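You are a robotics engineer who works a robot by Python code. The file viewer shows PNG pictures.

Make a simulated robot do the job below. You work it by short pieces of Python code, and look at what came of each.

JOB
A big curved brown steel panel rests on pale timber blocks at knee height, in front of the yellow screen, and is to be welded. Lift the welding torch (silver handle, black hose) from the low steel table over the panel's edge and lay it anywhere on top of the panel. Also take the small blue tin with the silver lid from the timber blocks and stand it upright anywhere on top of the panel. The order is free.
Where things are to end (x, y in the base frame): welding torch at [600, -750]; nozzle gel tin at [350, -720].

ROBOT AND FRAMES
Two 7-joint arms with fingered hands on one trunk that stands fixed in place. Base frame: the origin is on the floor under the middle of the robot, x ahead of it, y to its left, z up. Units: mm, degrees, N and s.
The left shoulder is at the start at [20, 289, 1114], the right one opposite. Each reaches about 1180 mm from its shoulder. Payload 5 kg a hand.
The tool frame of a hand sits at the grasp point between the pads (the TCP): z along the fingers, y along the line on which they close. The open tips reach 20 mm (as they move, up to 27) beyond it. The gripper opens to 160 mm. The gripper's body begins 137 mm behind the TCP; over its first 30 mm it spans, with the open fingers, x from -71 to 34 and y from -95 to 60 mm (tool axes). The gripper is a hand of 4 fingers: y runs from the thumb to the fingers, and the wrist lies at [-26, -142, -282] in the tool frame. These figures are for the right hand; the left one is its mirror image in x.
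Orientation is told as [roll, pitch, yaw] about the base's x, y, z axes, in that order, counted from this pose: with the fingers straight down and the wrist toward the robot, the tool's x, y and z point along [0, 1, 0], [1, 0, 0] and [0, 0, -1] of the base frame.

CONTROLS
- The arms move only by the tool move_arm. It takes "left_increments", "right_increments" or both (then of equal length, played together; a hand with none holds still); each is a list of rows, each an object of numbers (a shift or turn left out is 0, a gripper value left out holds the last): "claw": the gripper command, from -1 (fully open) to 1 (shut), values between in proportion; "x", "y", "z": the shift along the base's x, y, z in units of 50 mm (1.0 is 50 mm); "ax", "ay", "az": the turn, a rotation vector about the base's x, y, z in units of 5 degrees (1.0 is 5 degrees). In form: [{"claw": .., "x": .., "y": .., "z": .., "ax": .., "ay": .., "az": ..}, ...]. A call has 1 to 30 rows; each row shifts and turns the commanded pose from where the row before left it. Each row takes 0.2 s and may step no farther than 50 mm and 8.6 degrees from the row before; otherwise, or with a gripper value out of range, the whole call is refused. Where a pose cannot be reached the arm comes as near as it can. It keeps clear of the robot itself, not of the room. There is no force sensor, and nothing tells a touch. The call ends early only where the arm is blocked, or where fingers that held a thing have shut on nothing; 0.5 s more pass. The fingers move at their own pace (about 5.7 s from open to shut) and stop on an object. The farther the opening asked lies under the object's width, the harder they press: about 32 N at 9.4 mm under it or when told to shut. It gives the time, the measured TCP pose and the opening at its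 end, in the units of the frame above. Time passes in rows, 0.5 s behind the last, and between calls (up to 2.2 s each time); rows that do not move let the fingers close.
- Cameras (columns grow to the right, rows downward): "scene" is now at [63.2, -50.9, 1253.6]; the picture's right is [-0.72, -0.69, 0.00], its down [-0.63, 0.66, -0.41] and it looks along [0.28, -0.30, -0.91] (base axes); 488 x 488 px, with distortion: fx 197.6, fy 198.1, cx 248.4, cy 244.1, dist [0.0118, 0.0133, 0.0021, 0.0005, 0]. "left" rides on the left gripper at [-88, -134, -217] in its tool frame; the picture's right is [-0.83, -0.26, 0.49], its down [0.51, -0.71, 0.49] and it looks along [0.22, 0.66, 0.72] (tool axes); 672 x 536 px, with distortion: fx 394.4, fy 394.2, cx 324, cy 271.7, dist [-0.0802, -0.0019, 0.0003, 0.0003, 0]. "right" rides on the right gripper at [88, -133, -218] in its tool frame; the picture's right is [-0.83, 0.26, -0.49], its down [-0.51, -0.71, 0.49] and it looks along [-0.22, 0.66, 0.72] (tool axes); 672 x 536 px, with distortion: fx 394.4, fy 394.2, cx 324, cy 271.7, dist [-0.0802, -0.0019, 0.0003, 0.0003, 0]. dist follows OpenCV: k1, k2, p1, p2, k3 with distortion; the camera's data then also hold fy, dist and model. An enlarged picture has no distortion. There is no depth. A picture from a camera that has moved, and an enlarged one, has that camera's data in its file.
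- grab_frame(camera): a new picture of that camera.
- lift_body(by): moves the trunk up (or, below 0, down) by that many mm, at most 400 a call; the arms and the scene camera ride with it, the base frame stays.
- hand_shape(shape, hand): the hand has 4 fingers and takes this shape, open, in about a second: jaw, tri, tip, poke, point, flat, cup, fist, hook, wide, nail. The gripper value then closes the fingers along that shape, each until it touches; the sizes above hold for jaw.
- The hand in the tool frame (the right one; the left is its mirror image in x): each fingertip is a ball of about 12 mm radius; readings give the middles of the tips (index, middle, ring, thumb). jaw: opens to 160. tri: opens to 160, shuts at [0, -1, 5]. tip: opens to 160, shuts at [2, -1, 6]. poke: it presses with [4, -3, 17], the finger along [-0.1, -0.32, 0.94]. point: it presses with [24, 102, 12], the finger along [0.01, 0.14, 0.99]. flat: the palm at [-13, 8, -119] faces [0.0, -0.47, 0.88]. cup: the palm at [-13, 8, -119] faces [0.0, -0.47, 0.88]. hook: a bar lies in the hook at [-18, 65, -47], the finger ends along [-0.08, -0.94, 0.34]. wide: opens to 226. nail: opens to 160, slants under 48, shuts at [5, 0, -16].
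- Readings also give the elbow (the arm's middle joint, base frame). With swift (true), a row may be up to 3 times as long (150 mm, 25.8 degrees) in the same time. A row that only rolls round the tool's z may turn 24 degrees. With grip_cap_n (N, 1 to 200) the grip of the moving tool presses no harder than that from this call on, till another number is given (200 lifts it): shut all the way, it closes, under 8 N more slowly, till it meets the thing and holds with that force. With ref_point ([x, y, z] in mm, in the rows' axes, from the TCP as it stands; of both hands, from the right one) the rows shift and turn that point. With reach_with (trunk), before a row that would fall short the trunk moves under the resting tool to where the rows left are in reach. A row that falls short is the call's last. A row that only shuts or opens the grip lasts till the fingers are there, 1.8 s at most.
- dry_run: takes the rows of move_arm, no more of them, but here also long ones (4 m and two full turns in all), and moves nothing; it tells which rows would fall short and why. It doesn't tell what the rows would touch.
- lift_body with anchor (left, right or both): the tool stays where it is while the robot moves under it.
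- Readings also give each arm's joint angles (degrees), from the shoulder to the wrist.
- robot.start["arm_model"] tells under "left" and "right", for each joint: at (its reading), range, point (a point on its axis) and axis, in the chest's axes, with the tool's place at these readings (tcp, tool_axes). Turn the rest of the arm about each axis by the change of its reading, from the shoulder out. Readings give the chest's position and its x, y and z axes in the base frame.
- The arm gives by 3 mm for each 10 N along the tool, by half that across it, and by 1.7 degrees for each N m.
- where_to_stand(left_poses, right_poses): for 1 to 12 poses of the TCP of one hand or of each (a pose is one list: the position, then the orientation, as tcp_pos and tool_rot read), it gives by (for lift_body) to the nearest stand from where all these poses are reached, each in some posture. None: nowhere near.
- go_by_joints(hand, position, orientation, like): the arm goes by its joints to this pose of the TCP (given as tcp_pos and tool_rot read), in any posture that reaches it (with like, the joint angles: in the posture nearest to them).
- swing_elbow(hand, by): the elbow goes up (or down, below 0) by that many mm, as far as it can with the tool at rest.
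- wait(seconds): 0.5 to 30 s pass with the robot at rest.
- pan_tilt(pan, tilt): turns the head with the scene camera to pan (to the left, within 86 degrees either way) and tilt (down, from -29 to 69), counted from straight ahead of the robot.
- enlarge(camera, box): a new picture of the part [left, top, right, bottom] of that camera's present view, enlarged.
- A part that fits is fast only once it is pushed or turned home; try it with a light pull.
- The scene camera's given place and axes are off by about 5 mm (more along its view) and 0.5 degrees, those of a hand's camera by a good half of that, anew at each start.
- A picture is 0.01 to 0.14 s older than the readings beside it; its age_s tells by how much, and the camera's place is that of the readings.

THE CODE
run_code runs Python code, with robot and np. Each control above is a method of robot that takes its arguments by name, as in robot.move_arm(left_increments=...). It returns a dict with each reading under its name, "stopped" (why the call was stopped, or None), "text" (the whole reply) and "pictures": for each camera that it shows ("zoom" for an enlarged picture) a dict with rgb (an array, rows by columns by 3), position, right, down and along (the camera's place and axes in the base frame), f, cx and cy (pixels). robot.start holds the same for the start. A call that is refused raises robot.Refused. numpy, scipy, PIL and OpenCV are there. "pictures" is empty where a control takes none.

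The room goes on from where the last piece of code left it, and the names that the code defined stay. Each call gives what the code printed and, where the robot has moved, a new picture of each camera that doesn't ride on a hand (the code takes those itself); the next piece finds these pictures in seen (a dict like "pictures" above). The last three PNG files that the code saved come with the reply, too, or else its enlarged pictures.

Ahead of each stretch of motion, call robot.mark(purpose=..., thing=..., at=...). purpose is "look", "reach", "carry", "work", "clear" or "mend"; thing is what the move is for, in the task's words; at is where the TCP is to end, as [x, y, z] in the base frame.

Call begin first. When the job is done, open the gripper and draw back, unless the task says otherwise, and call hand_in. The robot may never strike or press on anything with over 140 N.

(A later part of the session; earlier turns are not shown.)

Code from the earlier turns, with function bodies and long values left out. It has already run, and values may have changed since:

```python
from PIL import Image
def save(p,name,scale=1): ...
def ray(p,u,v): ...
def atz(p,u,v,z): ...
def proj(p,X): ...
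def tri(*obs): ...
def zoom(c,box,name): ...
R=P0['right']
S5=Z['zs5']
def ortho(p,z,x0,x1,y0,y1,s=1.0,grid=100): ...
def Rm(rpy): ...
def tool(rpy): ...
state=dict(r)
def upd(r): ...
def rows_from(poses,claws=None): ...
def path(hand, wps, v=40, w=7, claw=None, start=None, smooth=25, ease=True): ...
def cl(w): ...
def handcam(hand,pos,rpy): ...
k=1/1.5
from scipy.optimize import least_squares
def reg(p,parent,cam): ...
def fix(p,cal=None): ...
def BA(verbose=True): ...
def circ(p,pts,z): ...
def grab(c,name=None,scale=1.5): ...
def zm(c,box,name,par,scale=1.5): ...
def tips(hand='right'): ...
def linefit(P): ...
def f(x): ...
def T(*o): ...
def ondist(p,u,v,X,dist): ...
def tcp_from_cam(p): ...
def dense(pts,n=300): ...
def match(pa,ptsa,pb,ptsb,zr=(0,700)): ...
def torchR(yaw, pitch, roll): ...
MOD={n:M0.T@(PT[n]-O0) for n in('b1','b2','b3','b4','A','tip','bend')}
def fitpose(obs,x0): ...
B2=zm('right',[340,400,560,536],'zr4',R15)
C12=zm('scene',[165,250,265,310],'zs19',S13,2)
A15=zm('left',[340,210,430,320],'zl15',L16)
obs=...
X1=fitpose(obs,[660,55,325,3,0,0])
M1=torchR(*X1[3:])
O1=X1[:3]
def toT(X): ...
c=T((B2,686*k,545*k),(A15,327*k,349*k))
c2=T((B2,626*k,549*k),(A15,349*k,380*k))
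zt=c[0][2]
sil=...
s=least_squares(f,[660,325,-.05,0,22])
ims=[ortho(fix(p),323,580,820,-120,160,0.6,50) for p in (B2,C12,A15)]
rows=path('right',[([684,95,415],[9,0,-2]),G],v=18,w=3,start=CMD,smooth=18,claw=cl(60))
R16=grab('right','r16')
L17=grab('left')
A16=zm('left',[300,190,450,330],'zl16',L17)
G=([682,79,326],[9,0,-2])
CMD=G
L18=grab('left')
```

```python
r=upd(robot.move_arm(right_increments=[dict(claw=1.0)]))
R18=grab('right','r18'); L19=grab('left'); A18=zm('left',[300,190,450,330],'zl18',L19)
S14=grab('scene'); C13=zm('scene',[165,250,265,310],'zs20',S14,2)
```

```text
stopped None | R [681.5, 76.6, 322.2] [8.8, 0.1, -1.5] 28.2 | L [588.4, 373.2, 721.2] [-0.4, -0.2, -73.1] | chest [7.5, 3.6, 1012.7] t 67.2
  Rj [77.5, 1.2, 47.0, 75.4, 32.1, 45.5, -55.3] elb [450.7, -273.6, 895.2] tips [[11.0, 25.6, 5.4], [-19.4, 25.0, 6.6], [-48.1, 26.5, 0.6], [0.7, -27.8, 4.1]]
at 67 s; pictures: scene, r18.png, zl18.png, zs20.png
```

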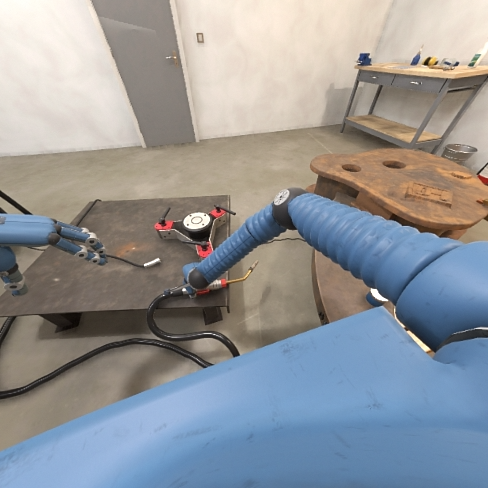

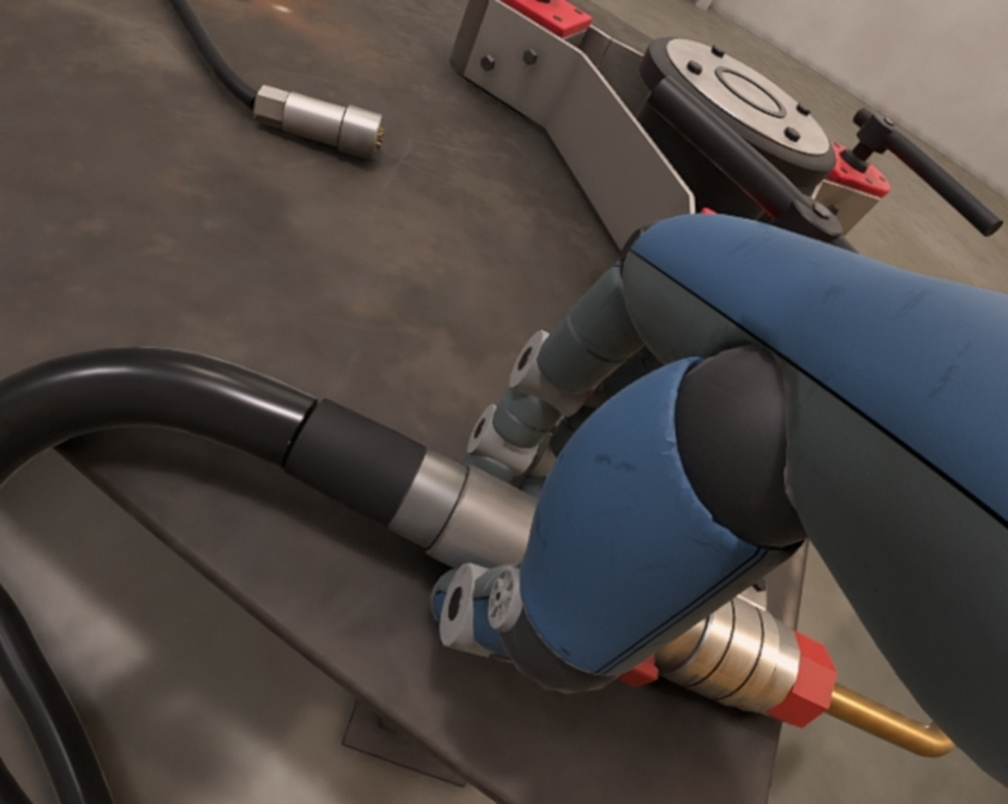

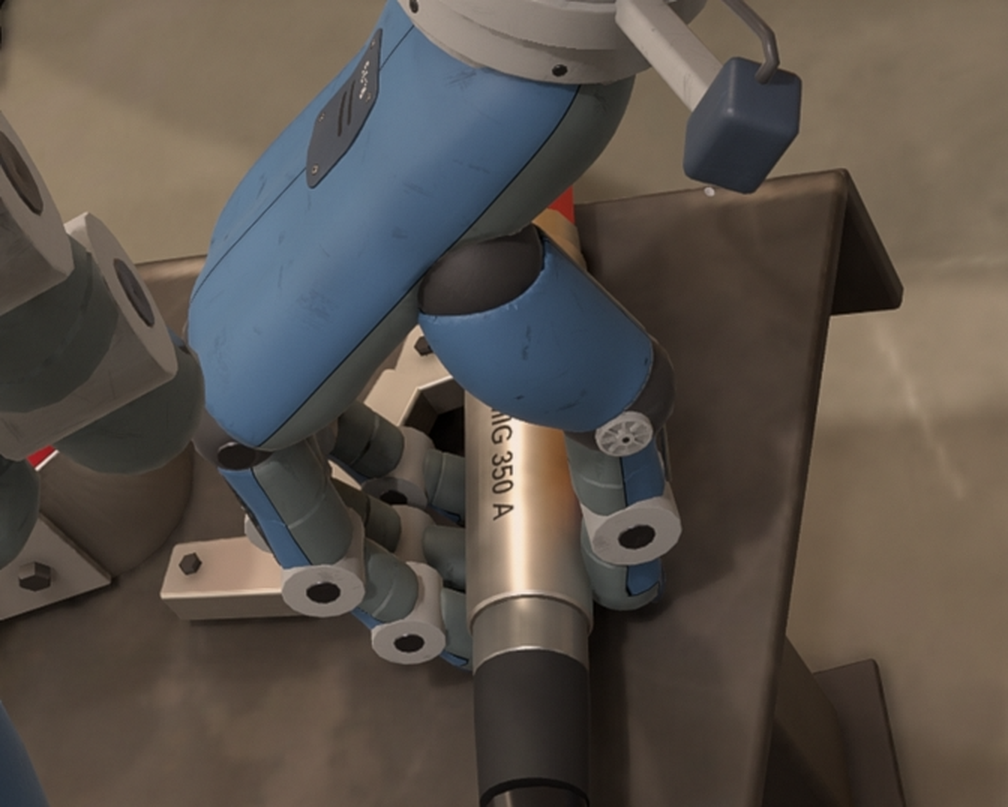

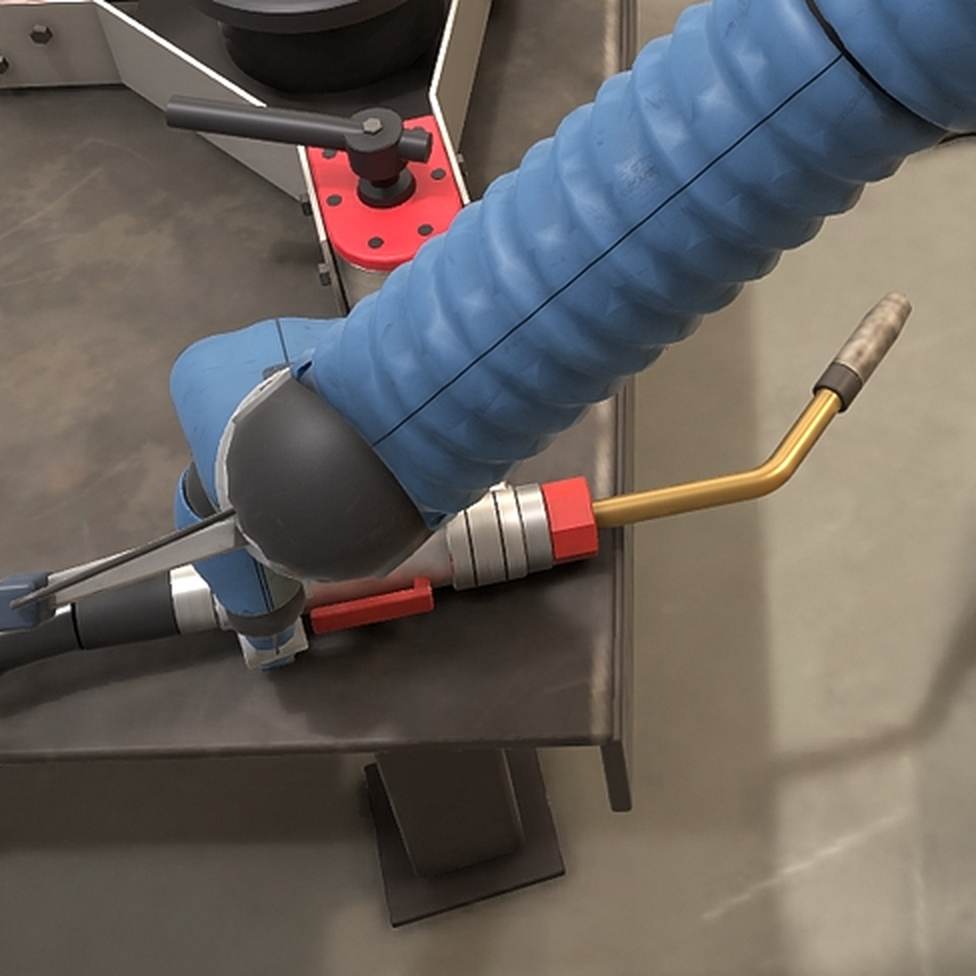

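```python
robot.mark(purpose="carry",thing="welding torch",at=[585,-680,385])
G=([684,80,368],[9,0,-2])
r=upd(robot.move_arm(right_increments=path('right',[G],v=8,start=CMD))); CMD=G
R19=grab('right','r19'); L20=grab('left'); A19=zm('left',[300,170,450,310],'zl19',L20)
S15=grab('scene'); C14=zm('scene',[165,245,265,305],'zs21',S15,2)
```

```text
stopped None | R [684.9, 77.8, 367.3] [9.8, -0.1, -1.1] 16.6 | L [588.6, 373.2, 721.0] [-0.4, -0.2, -73.1] | chest [8.3, 3.4, 1014.0] t 69.2
  Rj [81.6, 3.2, 48.3, 81.0, 33.3, 47.1, -55.4] elb [463.2, -288.4, 926.6] tips [[10.1, 12.0, 3.2], [-19.5, 13.0, 2.8], [-49.3, 25.1, 0.9], [-0.6, -11.0, 1.5]]
at 69 s; pictures: scene, r19.png, zl19.png, zs21.png
```

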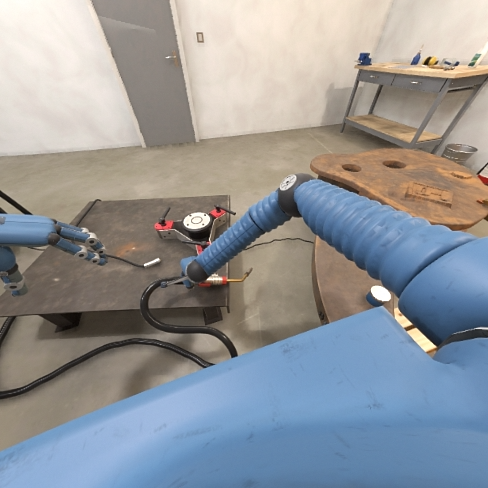

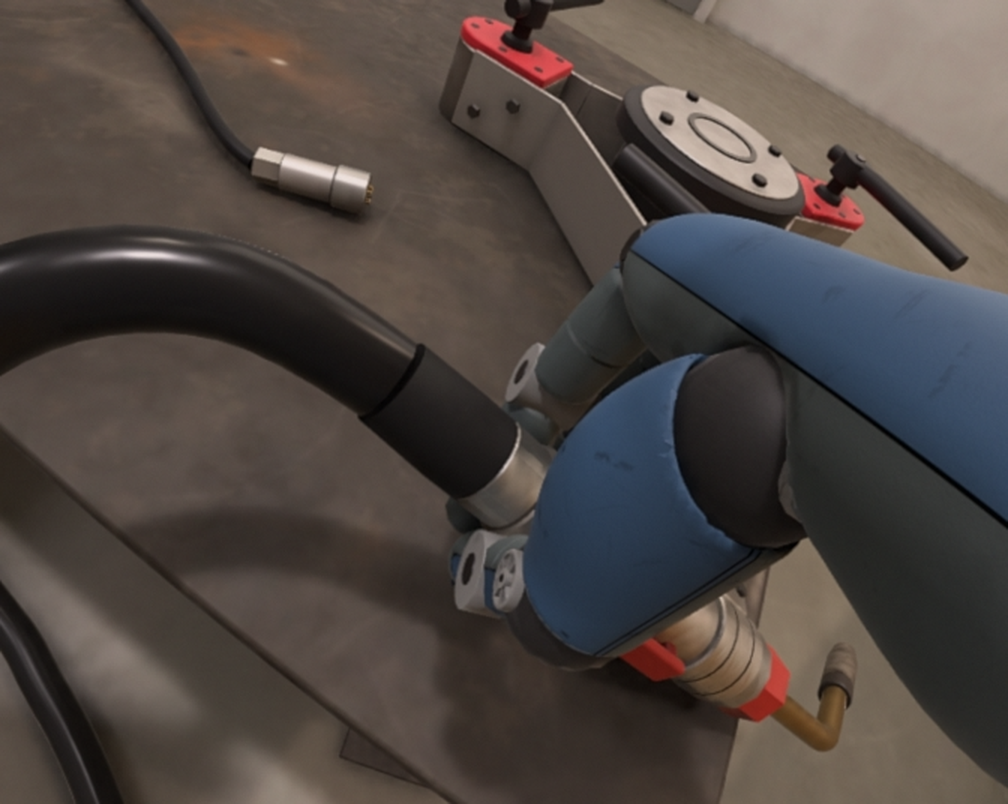

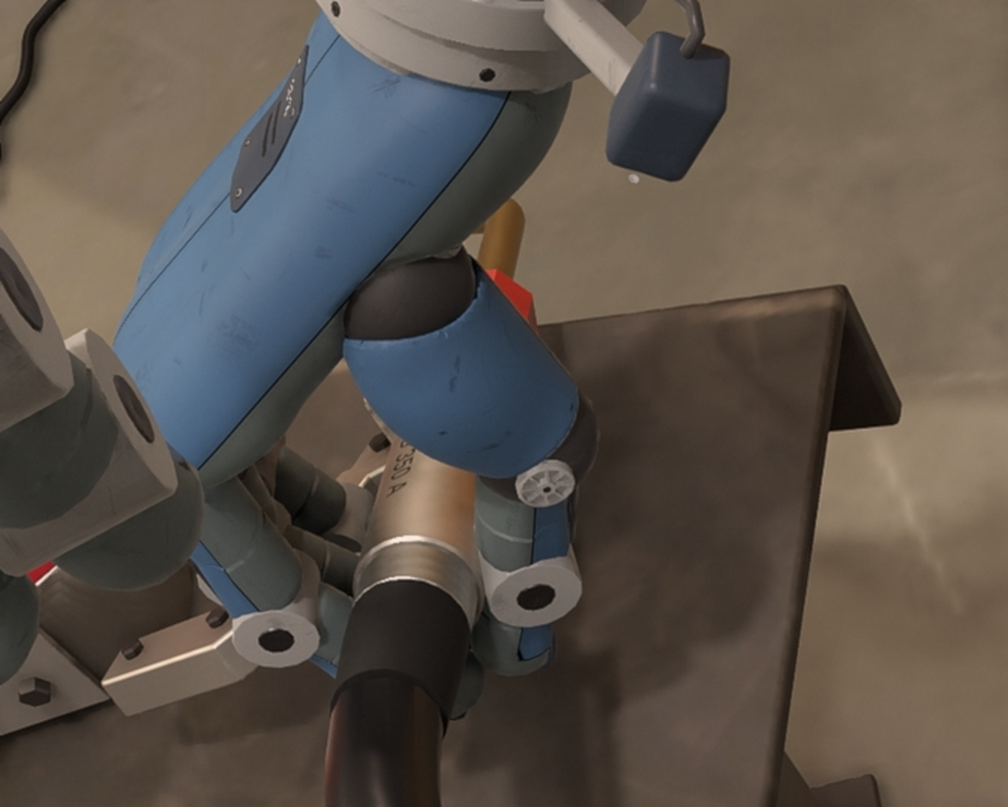

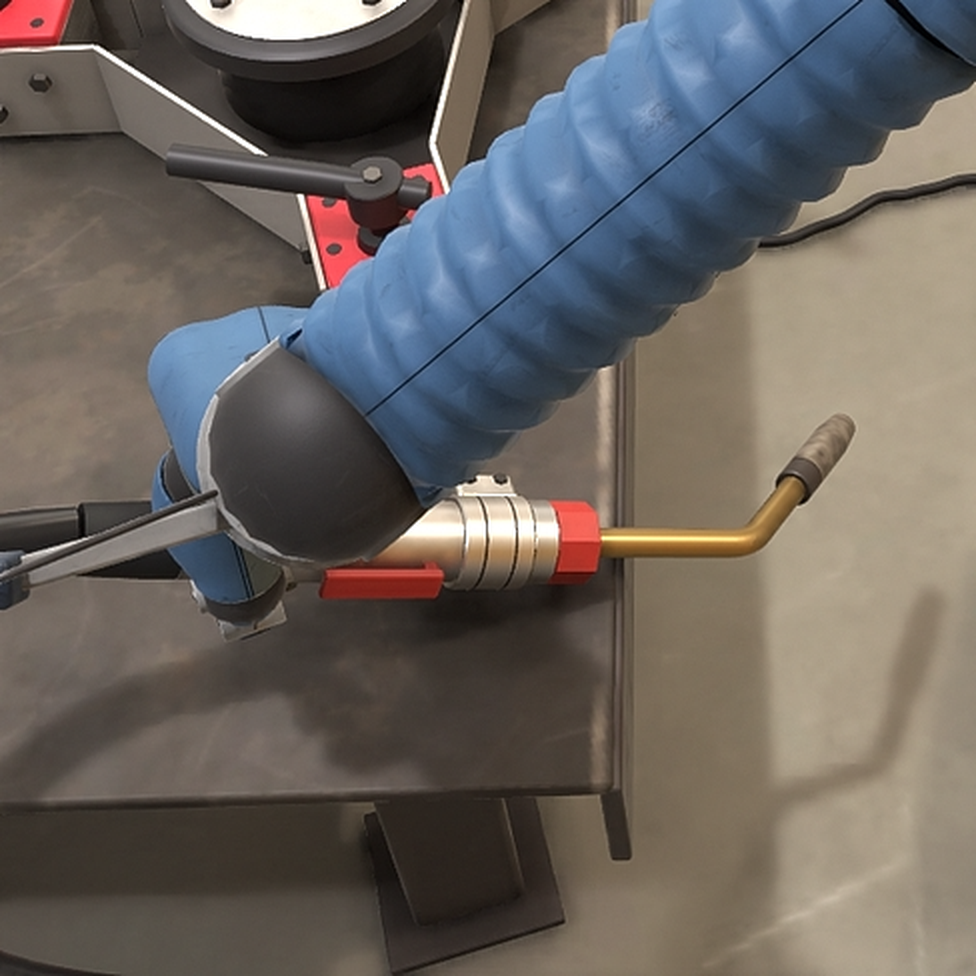

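```python
obs=[('b3',C14,470/2,479/2),('b4',C14,500/2,480/2),('tip',C14,843/2,420/2),('bend',C14,753/2,543/2),('se',C14,80/2,538/2),('tr',C14,322/2,585/2),
('tip',R19,843*k,648*k),('bend',R19,825*k,740*k),('se',R19,391*k,381*k),('sf',R19,484*k,461*k),('A',A19,393*k,487*k),('b1',A19,133*k,647*k),('b2',A19,217*k,616*k)]
X2=fitpose(obs,[684,70,400,-2,25,5]); M2=torchR(*X2[3:])
def report(X):
    M=torchR(*X[3:]); Tm=tool(state['right_tool_rot']); tp=np.array(state['right_tcp_pos'])
    for s_ in(-44,0,20,47,80): print(' s',s_,'in tool',(Tm.T@(X[:3]+M@[s_,0,0]-tp)).round(1))
    for n,m in [('nut bottom',[164,0,-22]),('tip',MOD['tip']),('bracket end',[42,145,-24]),('foot',[120,46,-24])]: print(' ',n,(X[:3]+M@np.array(m)).round(1))
    print('  tips in torch',[(M.T@(t-X[:3])).round(1).tolist() for t in tips()])
report(X2)
```

```text
pose [ 6.919e+02  5.940e+01  3.947e+02 -1.000e-01  2.470e+01  9.800e+00] res [0.8 1.  1.  1.2 0.4 0.8 1.3 1.7 1.8 2.9 2.4 0.6 0.8]
 s -44 in tool [ 29.2   6.8 -41.4]
 s 0 in tool [-13.3   7.4 -30.1]
 s 20 in tool [-32.6   7.7 -24.9]
 s 47 in tool [-58.7   8.1 -18. ]
 s 80 in tool [-90.6   8.6  -9.5]
  nut bottom [687.9 -80.5 306.4]
  tip [ 797.2 -276.2  223.3]
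  bracket end [830.7  41.2 333.3]
  foot [733.  -36.5 315.9]
  tips in torch [[-14.0, 11.5, -36.7], [14.5, 10.7, -28.7], [43.0, 20.5, -17.3], [-4.4, -12.0, -36.5]]
at 69 s; pictures: none, as the robot has not moved
```

```python
C15=zm('scene',[208,262,238,292],'zs22',S15,2); B3=zm('right',[400,380,580,520],'zr5',R19); A20=zm('left',[330,235,400,300],'zl20',L20)
```

```text
at 69 s; pictures: zs22.png, zr5.png, zl20.png
```

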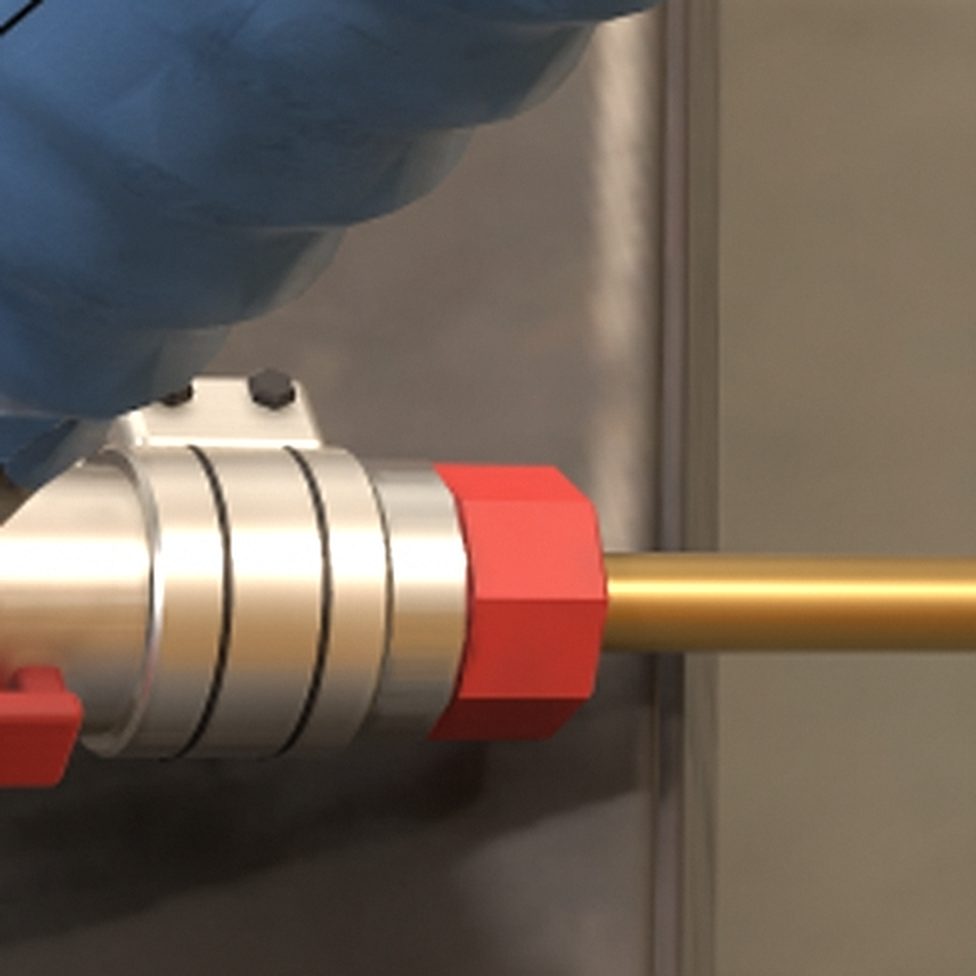

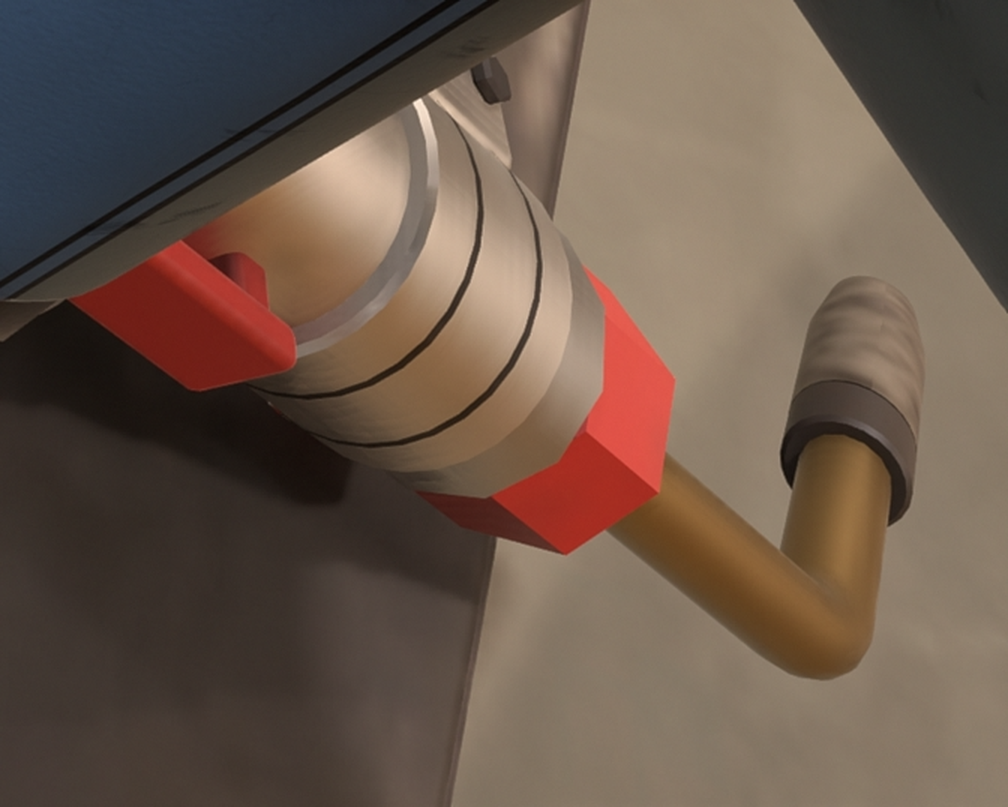

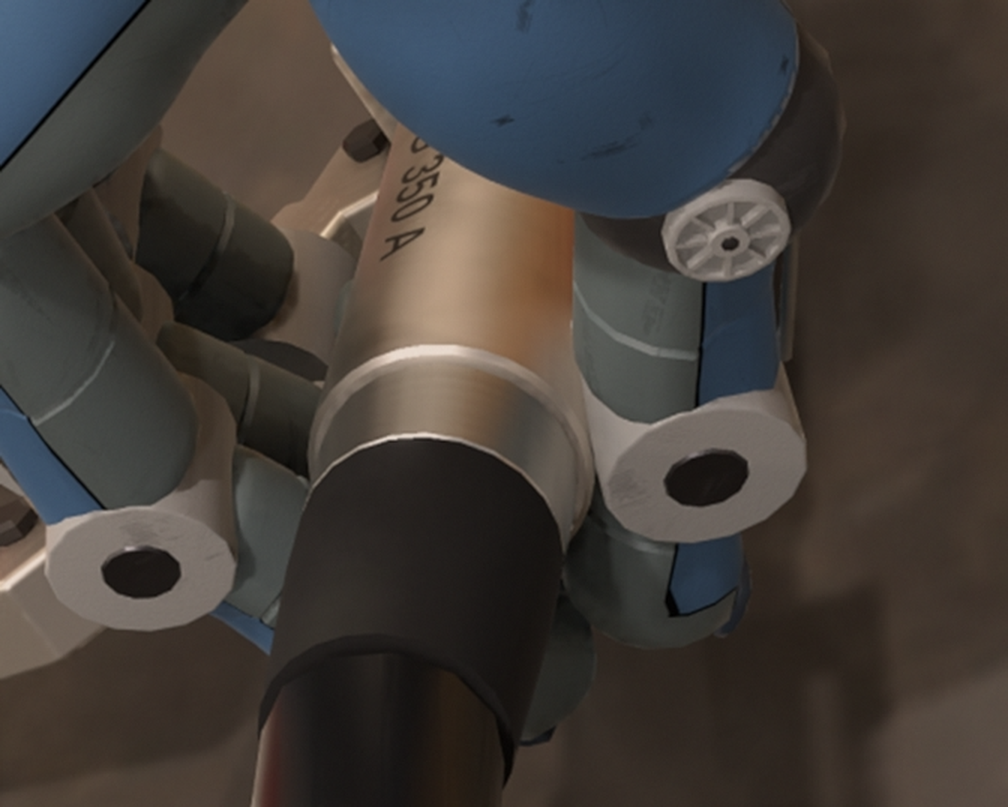

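```python
G=([684,88,372],[0,0,-2])
r=upd(robot.move_arm(right_increments=path('right',[G],v=8,w=2,start=CMD))); CMD=G
R20=grab('right','r20'); L21=grab('left'); A21=zm('left',[300,170,450,310],'zl21',L21)
S16=grab('scene'); C16=zm('scene',[165,245,265,305],'zs23',S16,2)
```

```text
stopped None | R [685.5, 85.7, 370.5] [0.7, 0.1, -1.5] 14.8 | L [588.6, 373.1, 721.0] [-0.4, -0.2, -73.1] | chest [8.3, 3.7, 1014.0] t 71.1
  Rj [83.5, -3.6, 46.5, 76.9, 44.1, 52.6, -63.3] elb [459.9, -234.9, 935.8] tips [[10.1, 11.9, 4.4], [-19.3, 11.5, 2.2], [-48.9, 23.7, -0.5], [-0.7, -12.1, 2.4]]
at 71 s; pictures: scene, r20.png, zl21.png, zs23.png
```

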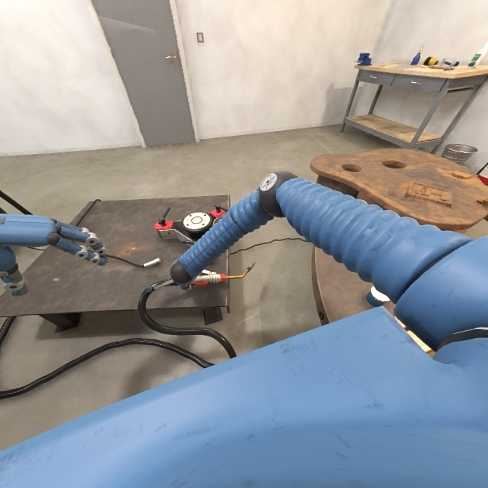

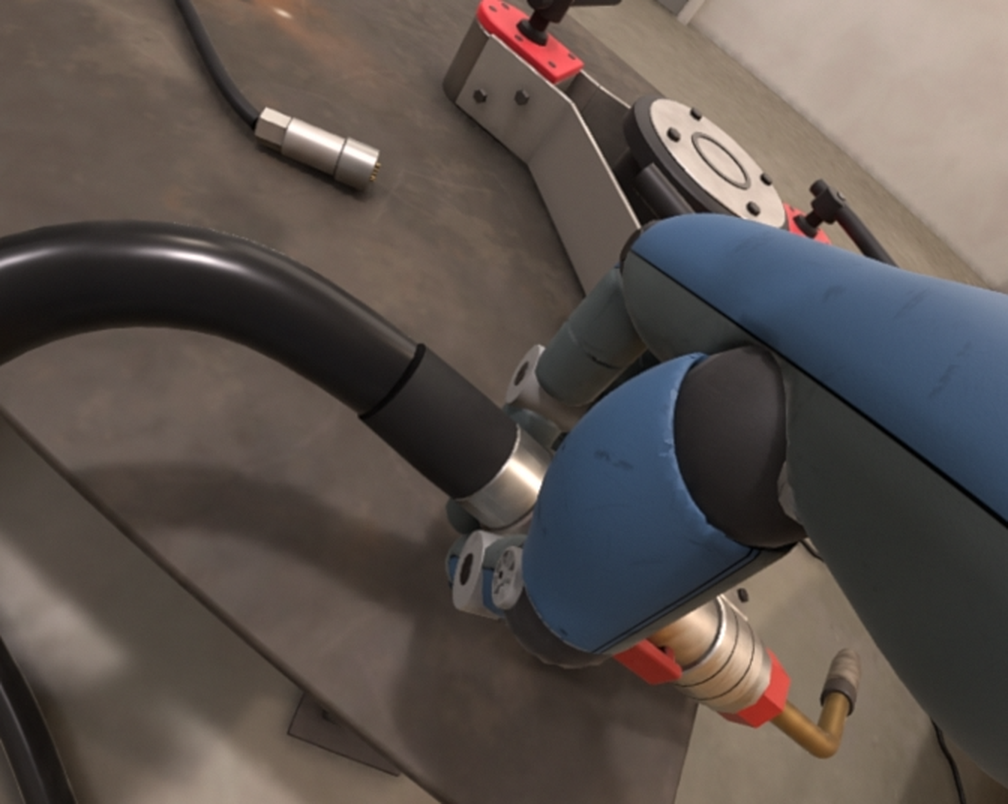

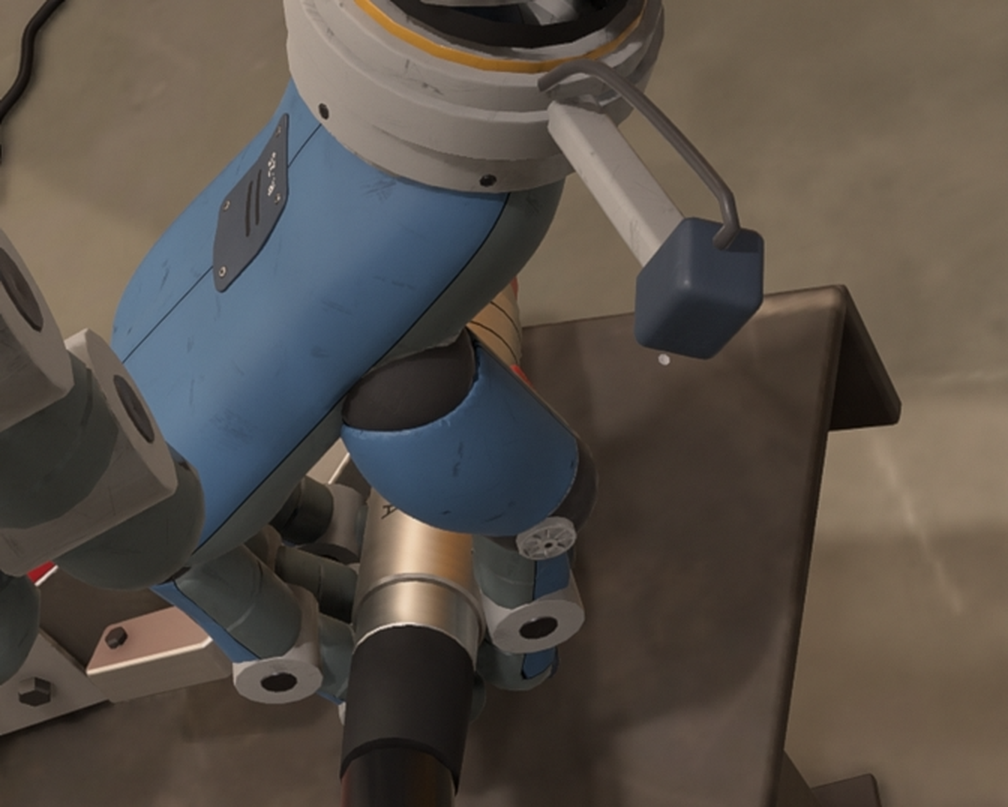

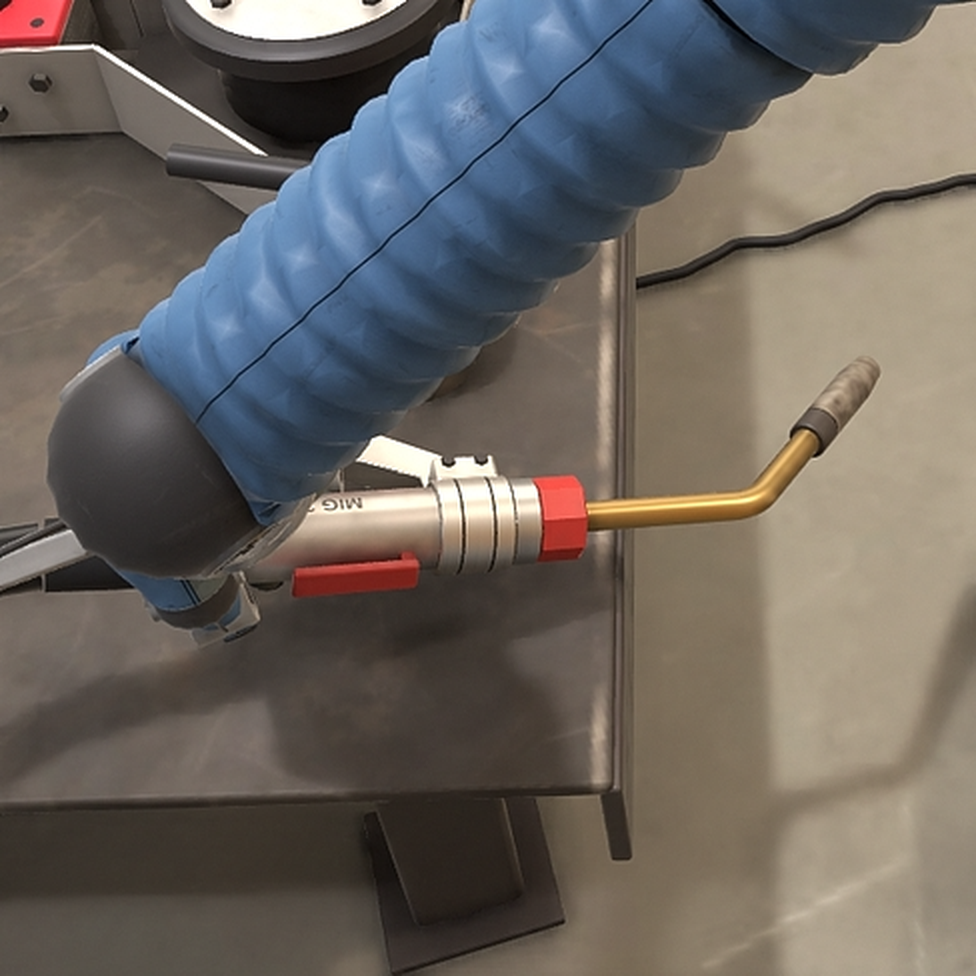

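```python
G=([630,-210,470],[-13,-3,-2])
rows=path('right',[([645,72,425],[-11,-2,-2]),([635,-20,460],[-13,-3,-2]),G],v=20,w=2.5,start=CMD,smooth=25)
d=robot.dry_run(right_increments=rows)['text'];print(len(rows),d)
if d.startswith('every row'):
    r=upd(robot.move_arm(right_increments=rows)); CMD=G
    R21=grab('right','r21'); L22=grab('left','l22')
    S17=grab('scene','s17',2)
```

```text
20 every row is in reach
right fingertips at the last pose, as now bent (base frame): [[644.0, -203.0, 463.0], [642.0, -231.0, 472.0], [653.0, -260.0, 481.0], [620.0, -212.0, 466.0]]
stopped None | R [630.8, -211.6, 467.6] [-12.7, -3.1, -1.8] 6.4 | L [588.6, 373.2, 720.9] [-0.4, -0.2, -73.1] | chest [9.3, 1.5, 1012.4] t 75.9
  Rj [102.3, 19.6, 33.9, 112.6, 34.2, 63.2, -59.4] elb [448.0, -421.3, 1075.1] tips [[11.1, 8.4, 5.2], [-18.7, 5.7, 0.3], [-47.9, 18.7, -1.5], [0.1, -11.3, 2.0]]
at 76 s; pictures: scene, r21.png, l22.png, s17.png
```

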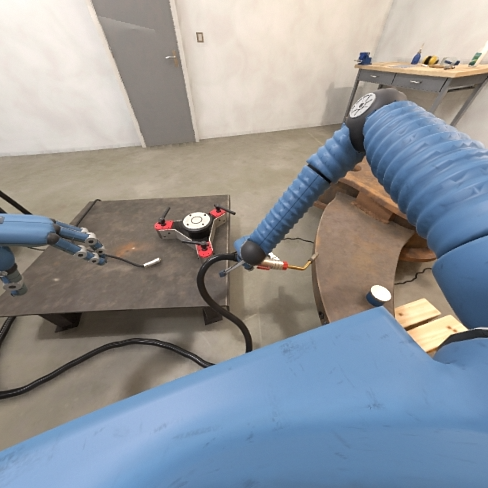

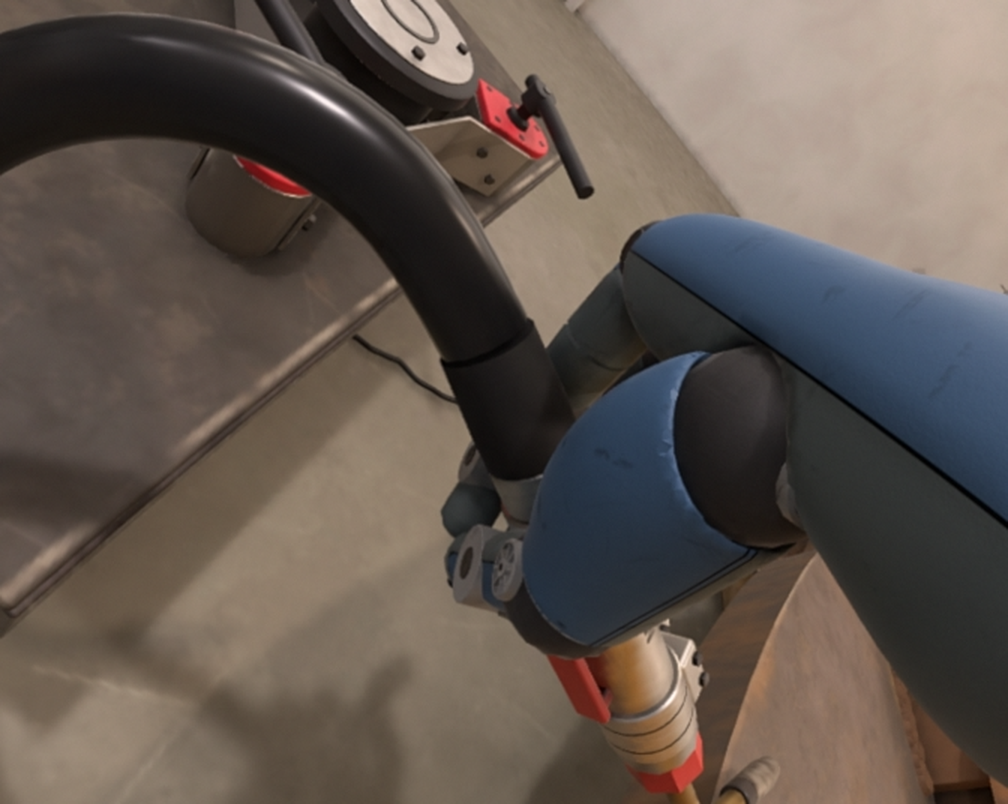

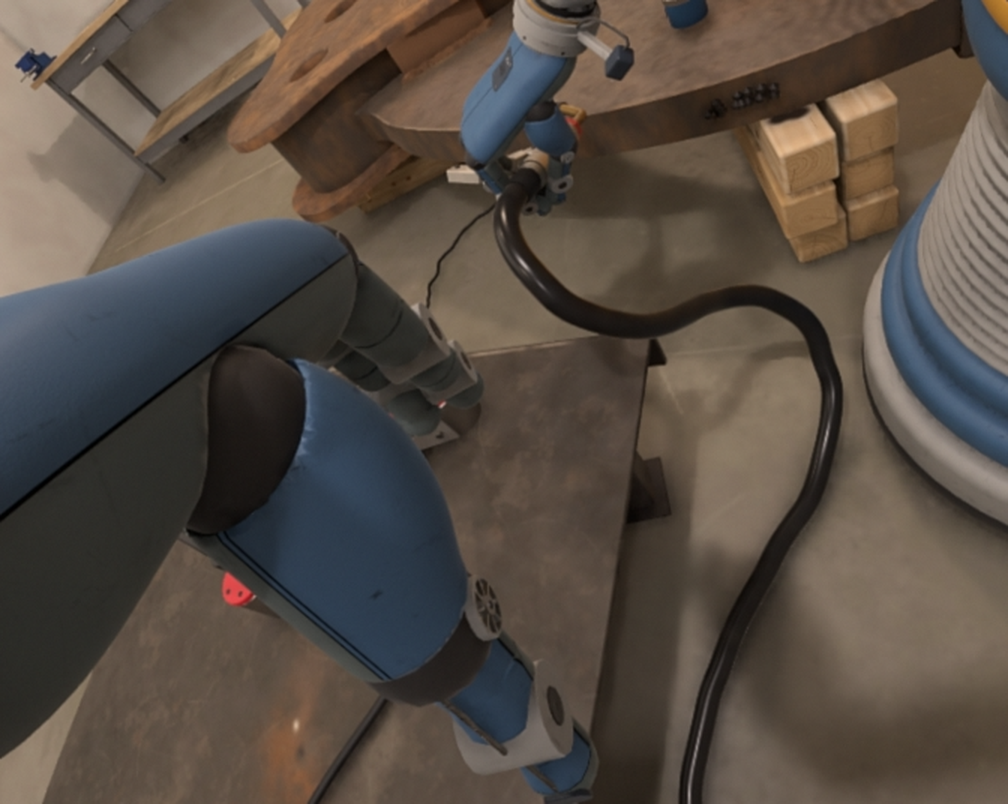

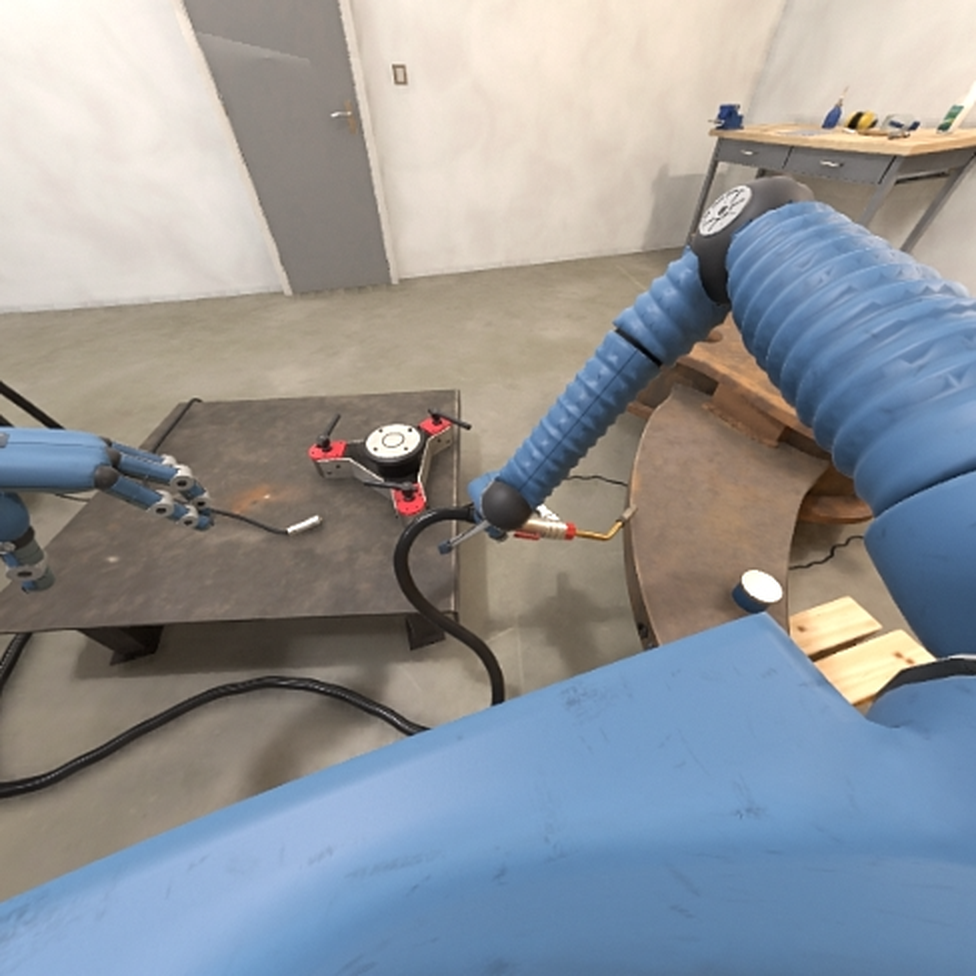

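```python
C17=zm('scene',[215,225,335,305],'zs24',S17,2); A22=zm('left',[280,50,420,160],'zl22',L22); B4=zm('right',[340,390,560,536],'zr6',R21)
```

```text
at 76 s; pictures: zs24.png, zl22.png, zr6.png
```

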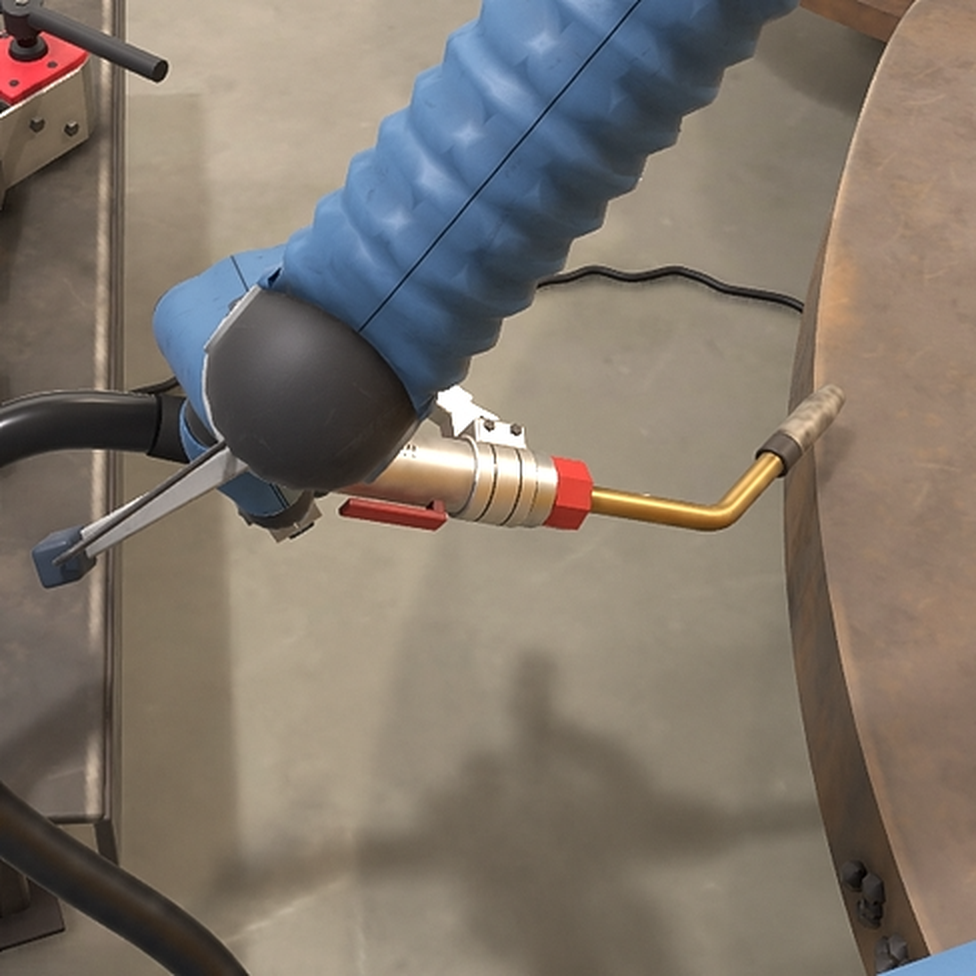

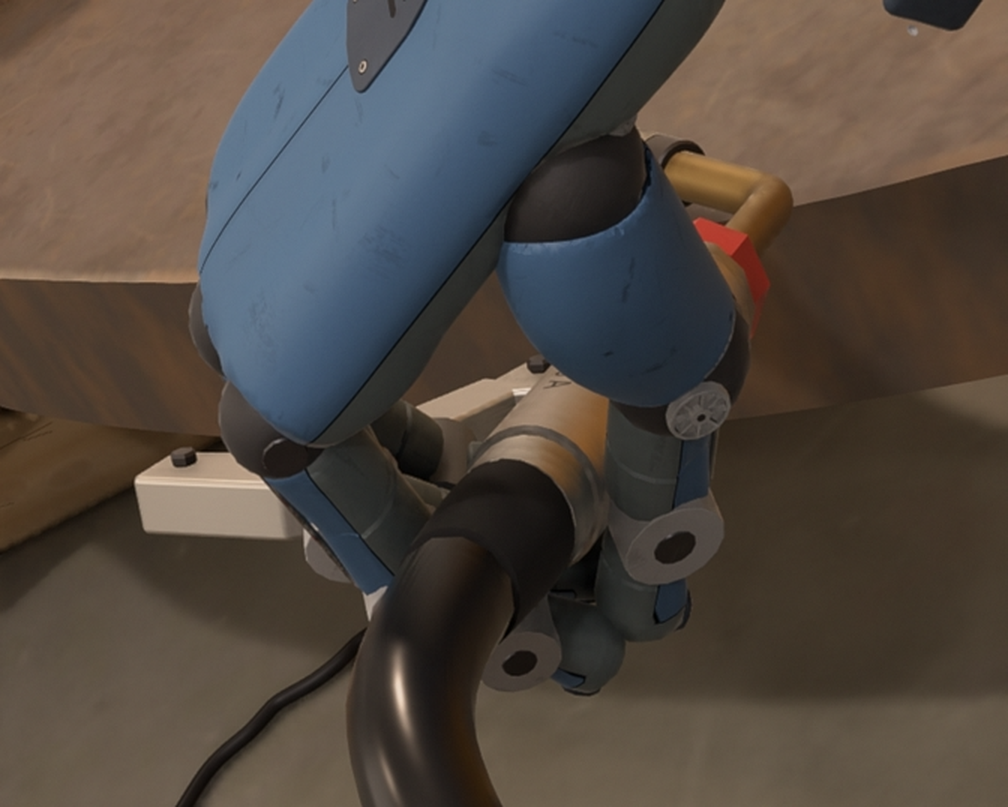

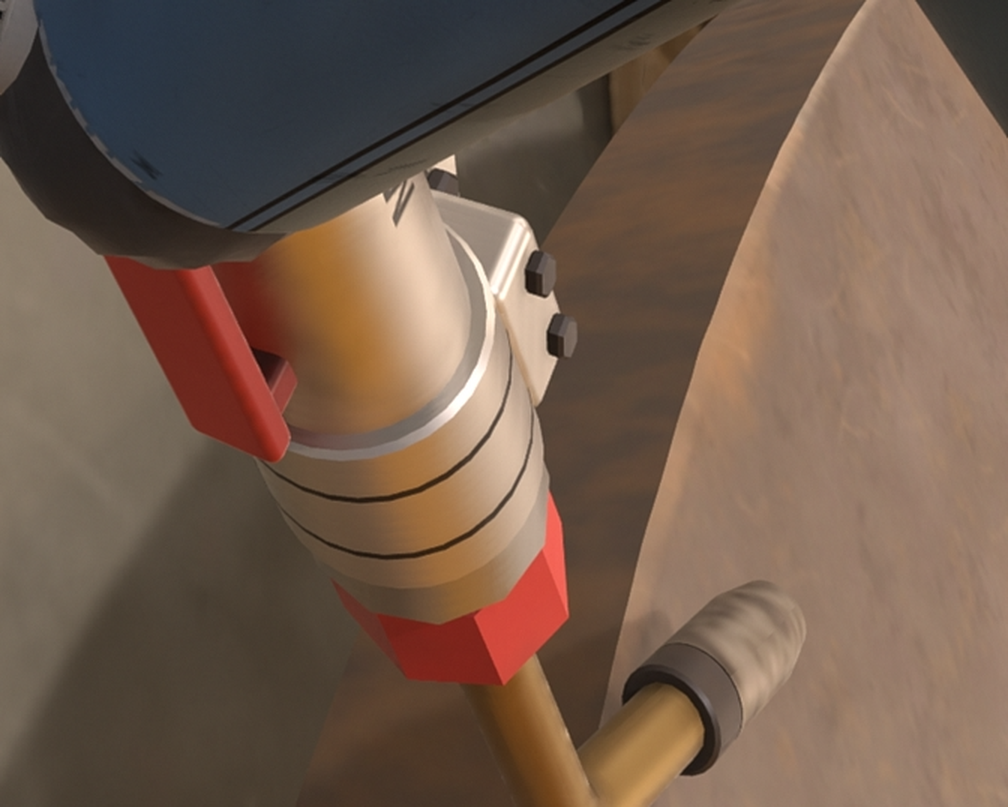

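```python
np.set_printoptions(suppress=True)
obs=[('b3',C17,489/2,425/2),('b4',C17,516/2,429/2),('tip',C17,835/2,390/2),('bend',C17,719/2,517/2),('se',C17,160/2,425/2),('tr',C17,343/2,508/2),
('tip',B4,780*k,605*k),('b3',B4,547*k,274*k),('b4',B4,568*k,337*k),('se',R21,487*k,341*k),('b1',A22,183*k,453*k),('A',A22,556*k,383*k),('bend',A22,773*k,195*k)]
X3=fitpose(obs,[635,-230,500,-15,20,0]); report(X3)
hS=np.array([(470,513),(445,513),(420,523),(403,548),(402,578),(420,605),(455,628),(485,655),(498,685),(499,703)])/2
hL=np.array([(520,190),(508,215),(512,250),(535,283),(575,310),(625,325),(670,318),(710,300),(750,295),(795,315),(822,355),(833,410),(820,480),(790,535),(750,595),(715,670),(697,740),(690,800)])*k
for c in match(S17,hS,L22,hL): print([x.round().tolist() for x in c])
print([atz(fix(L22),*q,16).round().tolist() for q in hL[-8:]])
```

```text
pose [ 631.  -223.3  505.6  -12.5   20.3  -13.5] res [1.  0.6 0.7 0.3 2.2 0.3 0.1 0.6 0.4 0.3 1.4 2.4 2.4]
 s -44 in tool [ 16.5  11.1 -57.8]
 s 0 in tool [-19.8   2.6 -34.4]
 s 20 in tool [-36.3  -1.2 -23.7]
 s 47 in tool [-58.5  -6.4  -9.4]
 s 80 in tool [-85.8 -12.7   8.2]
  nut bottom [ 604.5 -367.3  428.5]
  tip [ 653.9 -599.7  400.7]
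  bracket end [ 764.9 -297.   500.8]
  foot [ 656.8 -339.8  452.1]
  tips in torch [[-5.5, -7.7, -49.6], [17.0, -1.1, -30.4], [37.6, 19.9, -17.9], [5.6, -22.9, -36.8]]
[[652.0, -146.0, 536.0], [678.0, -152.0, 506.0]]
[[642.0, -91.0, 566.0], [656.0, -93.0, 550.0]]
[[657.0, -37.0, 538.0]]
[[632.0, 8.0, 503.0]]
[[592.0, 25.0, 454.0]]
[[550.0, 2.0, 397.0]]
[[510.0, -61.0, 326.0]]
[[453.0, -114.0, 269.0]]
[[401.0, -128.0, 215.0]]
[[374.0, -122.0, 176.0]]
[[337.0, -145.0, 16.0], [353.0, -38.0, 16.0], [406.0, 73.0, 16.0], [470.0, 147.0, 16.0], [545.0, 223.0, 16.0], [614.0, 319.0, 16.0], [655.0, 407.0, 16.0], [676.0, 479.0, 16.0]]
at 76 s; pictures: none, as the robot has not moved
```

```python
for c in match(R,np.array([(778,578),(784,660),(795,730),(815,800)])*k,S5,np.array([(480,110),(590,190),(700,265),(800,310),(900,335),(975,333)])/2): print([x.round().tolist() for x in c])
G=([612,-560,500],[-13,-1,-7])
rows=path('right',[([626,-290,502],[-13,-2,-3]),G],v=20,w=2.5,start=CMD,smooth=25)
d=robot.dry_run(right_increments=rows+path('right',[([607,-690,480],[-10,0,-10]),([607,-680,384],[4,0,-15])],start=G))['text'];print(len(rows),d)
if d.startswith('every row'):
    robot.mark(purpose="carry",thing="welding torch",at=[607,-680,385])
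    r=upd(robot.move_arm(right_increments=rows)); CMD=G
    R22=grab('right','r22'); L23=grab('left','l23')
    S18=grab('scene'); C18=zm('scene',[260,200,410,330],'zs25',S18,2)
```

```text
[[770.0, -1016.0, 575.0]]
[[672.0, -999.0, 590.0]]
[[633.0, -1061.0, 552.0]]
[[586.0, -1119.0, 529.0]]
19 every row is in reach
right fingertips at the last pose, as now bent (base frame): [[621.0, -674.0, 379.0], [610.0, -702.0, 381.0], [615.0, -734.0, 382.0], [599.0, -678.0, 381.0]]
stopped None | R [614.2, -562.7, 497.9] [-13.7, -1.1, -7.0] 4.5 | L [589.5, 371.8, 722.0] [-0.4, -0.1, -73.1] | chest [8.3, -1.8, 1013.3] t 80.4
  Rj [119.8, 53.3, 11.8, 110.8, 21.7, 40.6, -75.7] elb [274.7, -642.0, 1122.3] tips [[9.4, 9.4, 4.8], [-19.3, 7.5, 3.6], [-47.7, 22.6, 1.7], [2.0, -8.5, 2.2]]
at 80 s; pictures: scene, r22.png, l23.png, zs25.png
```

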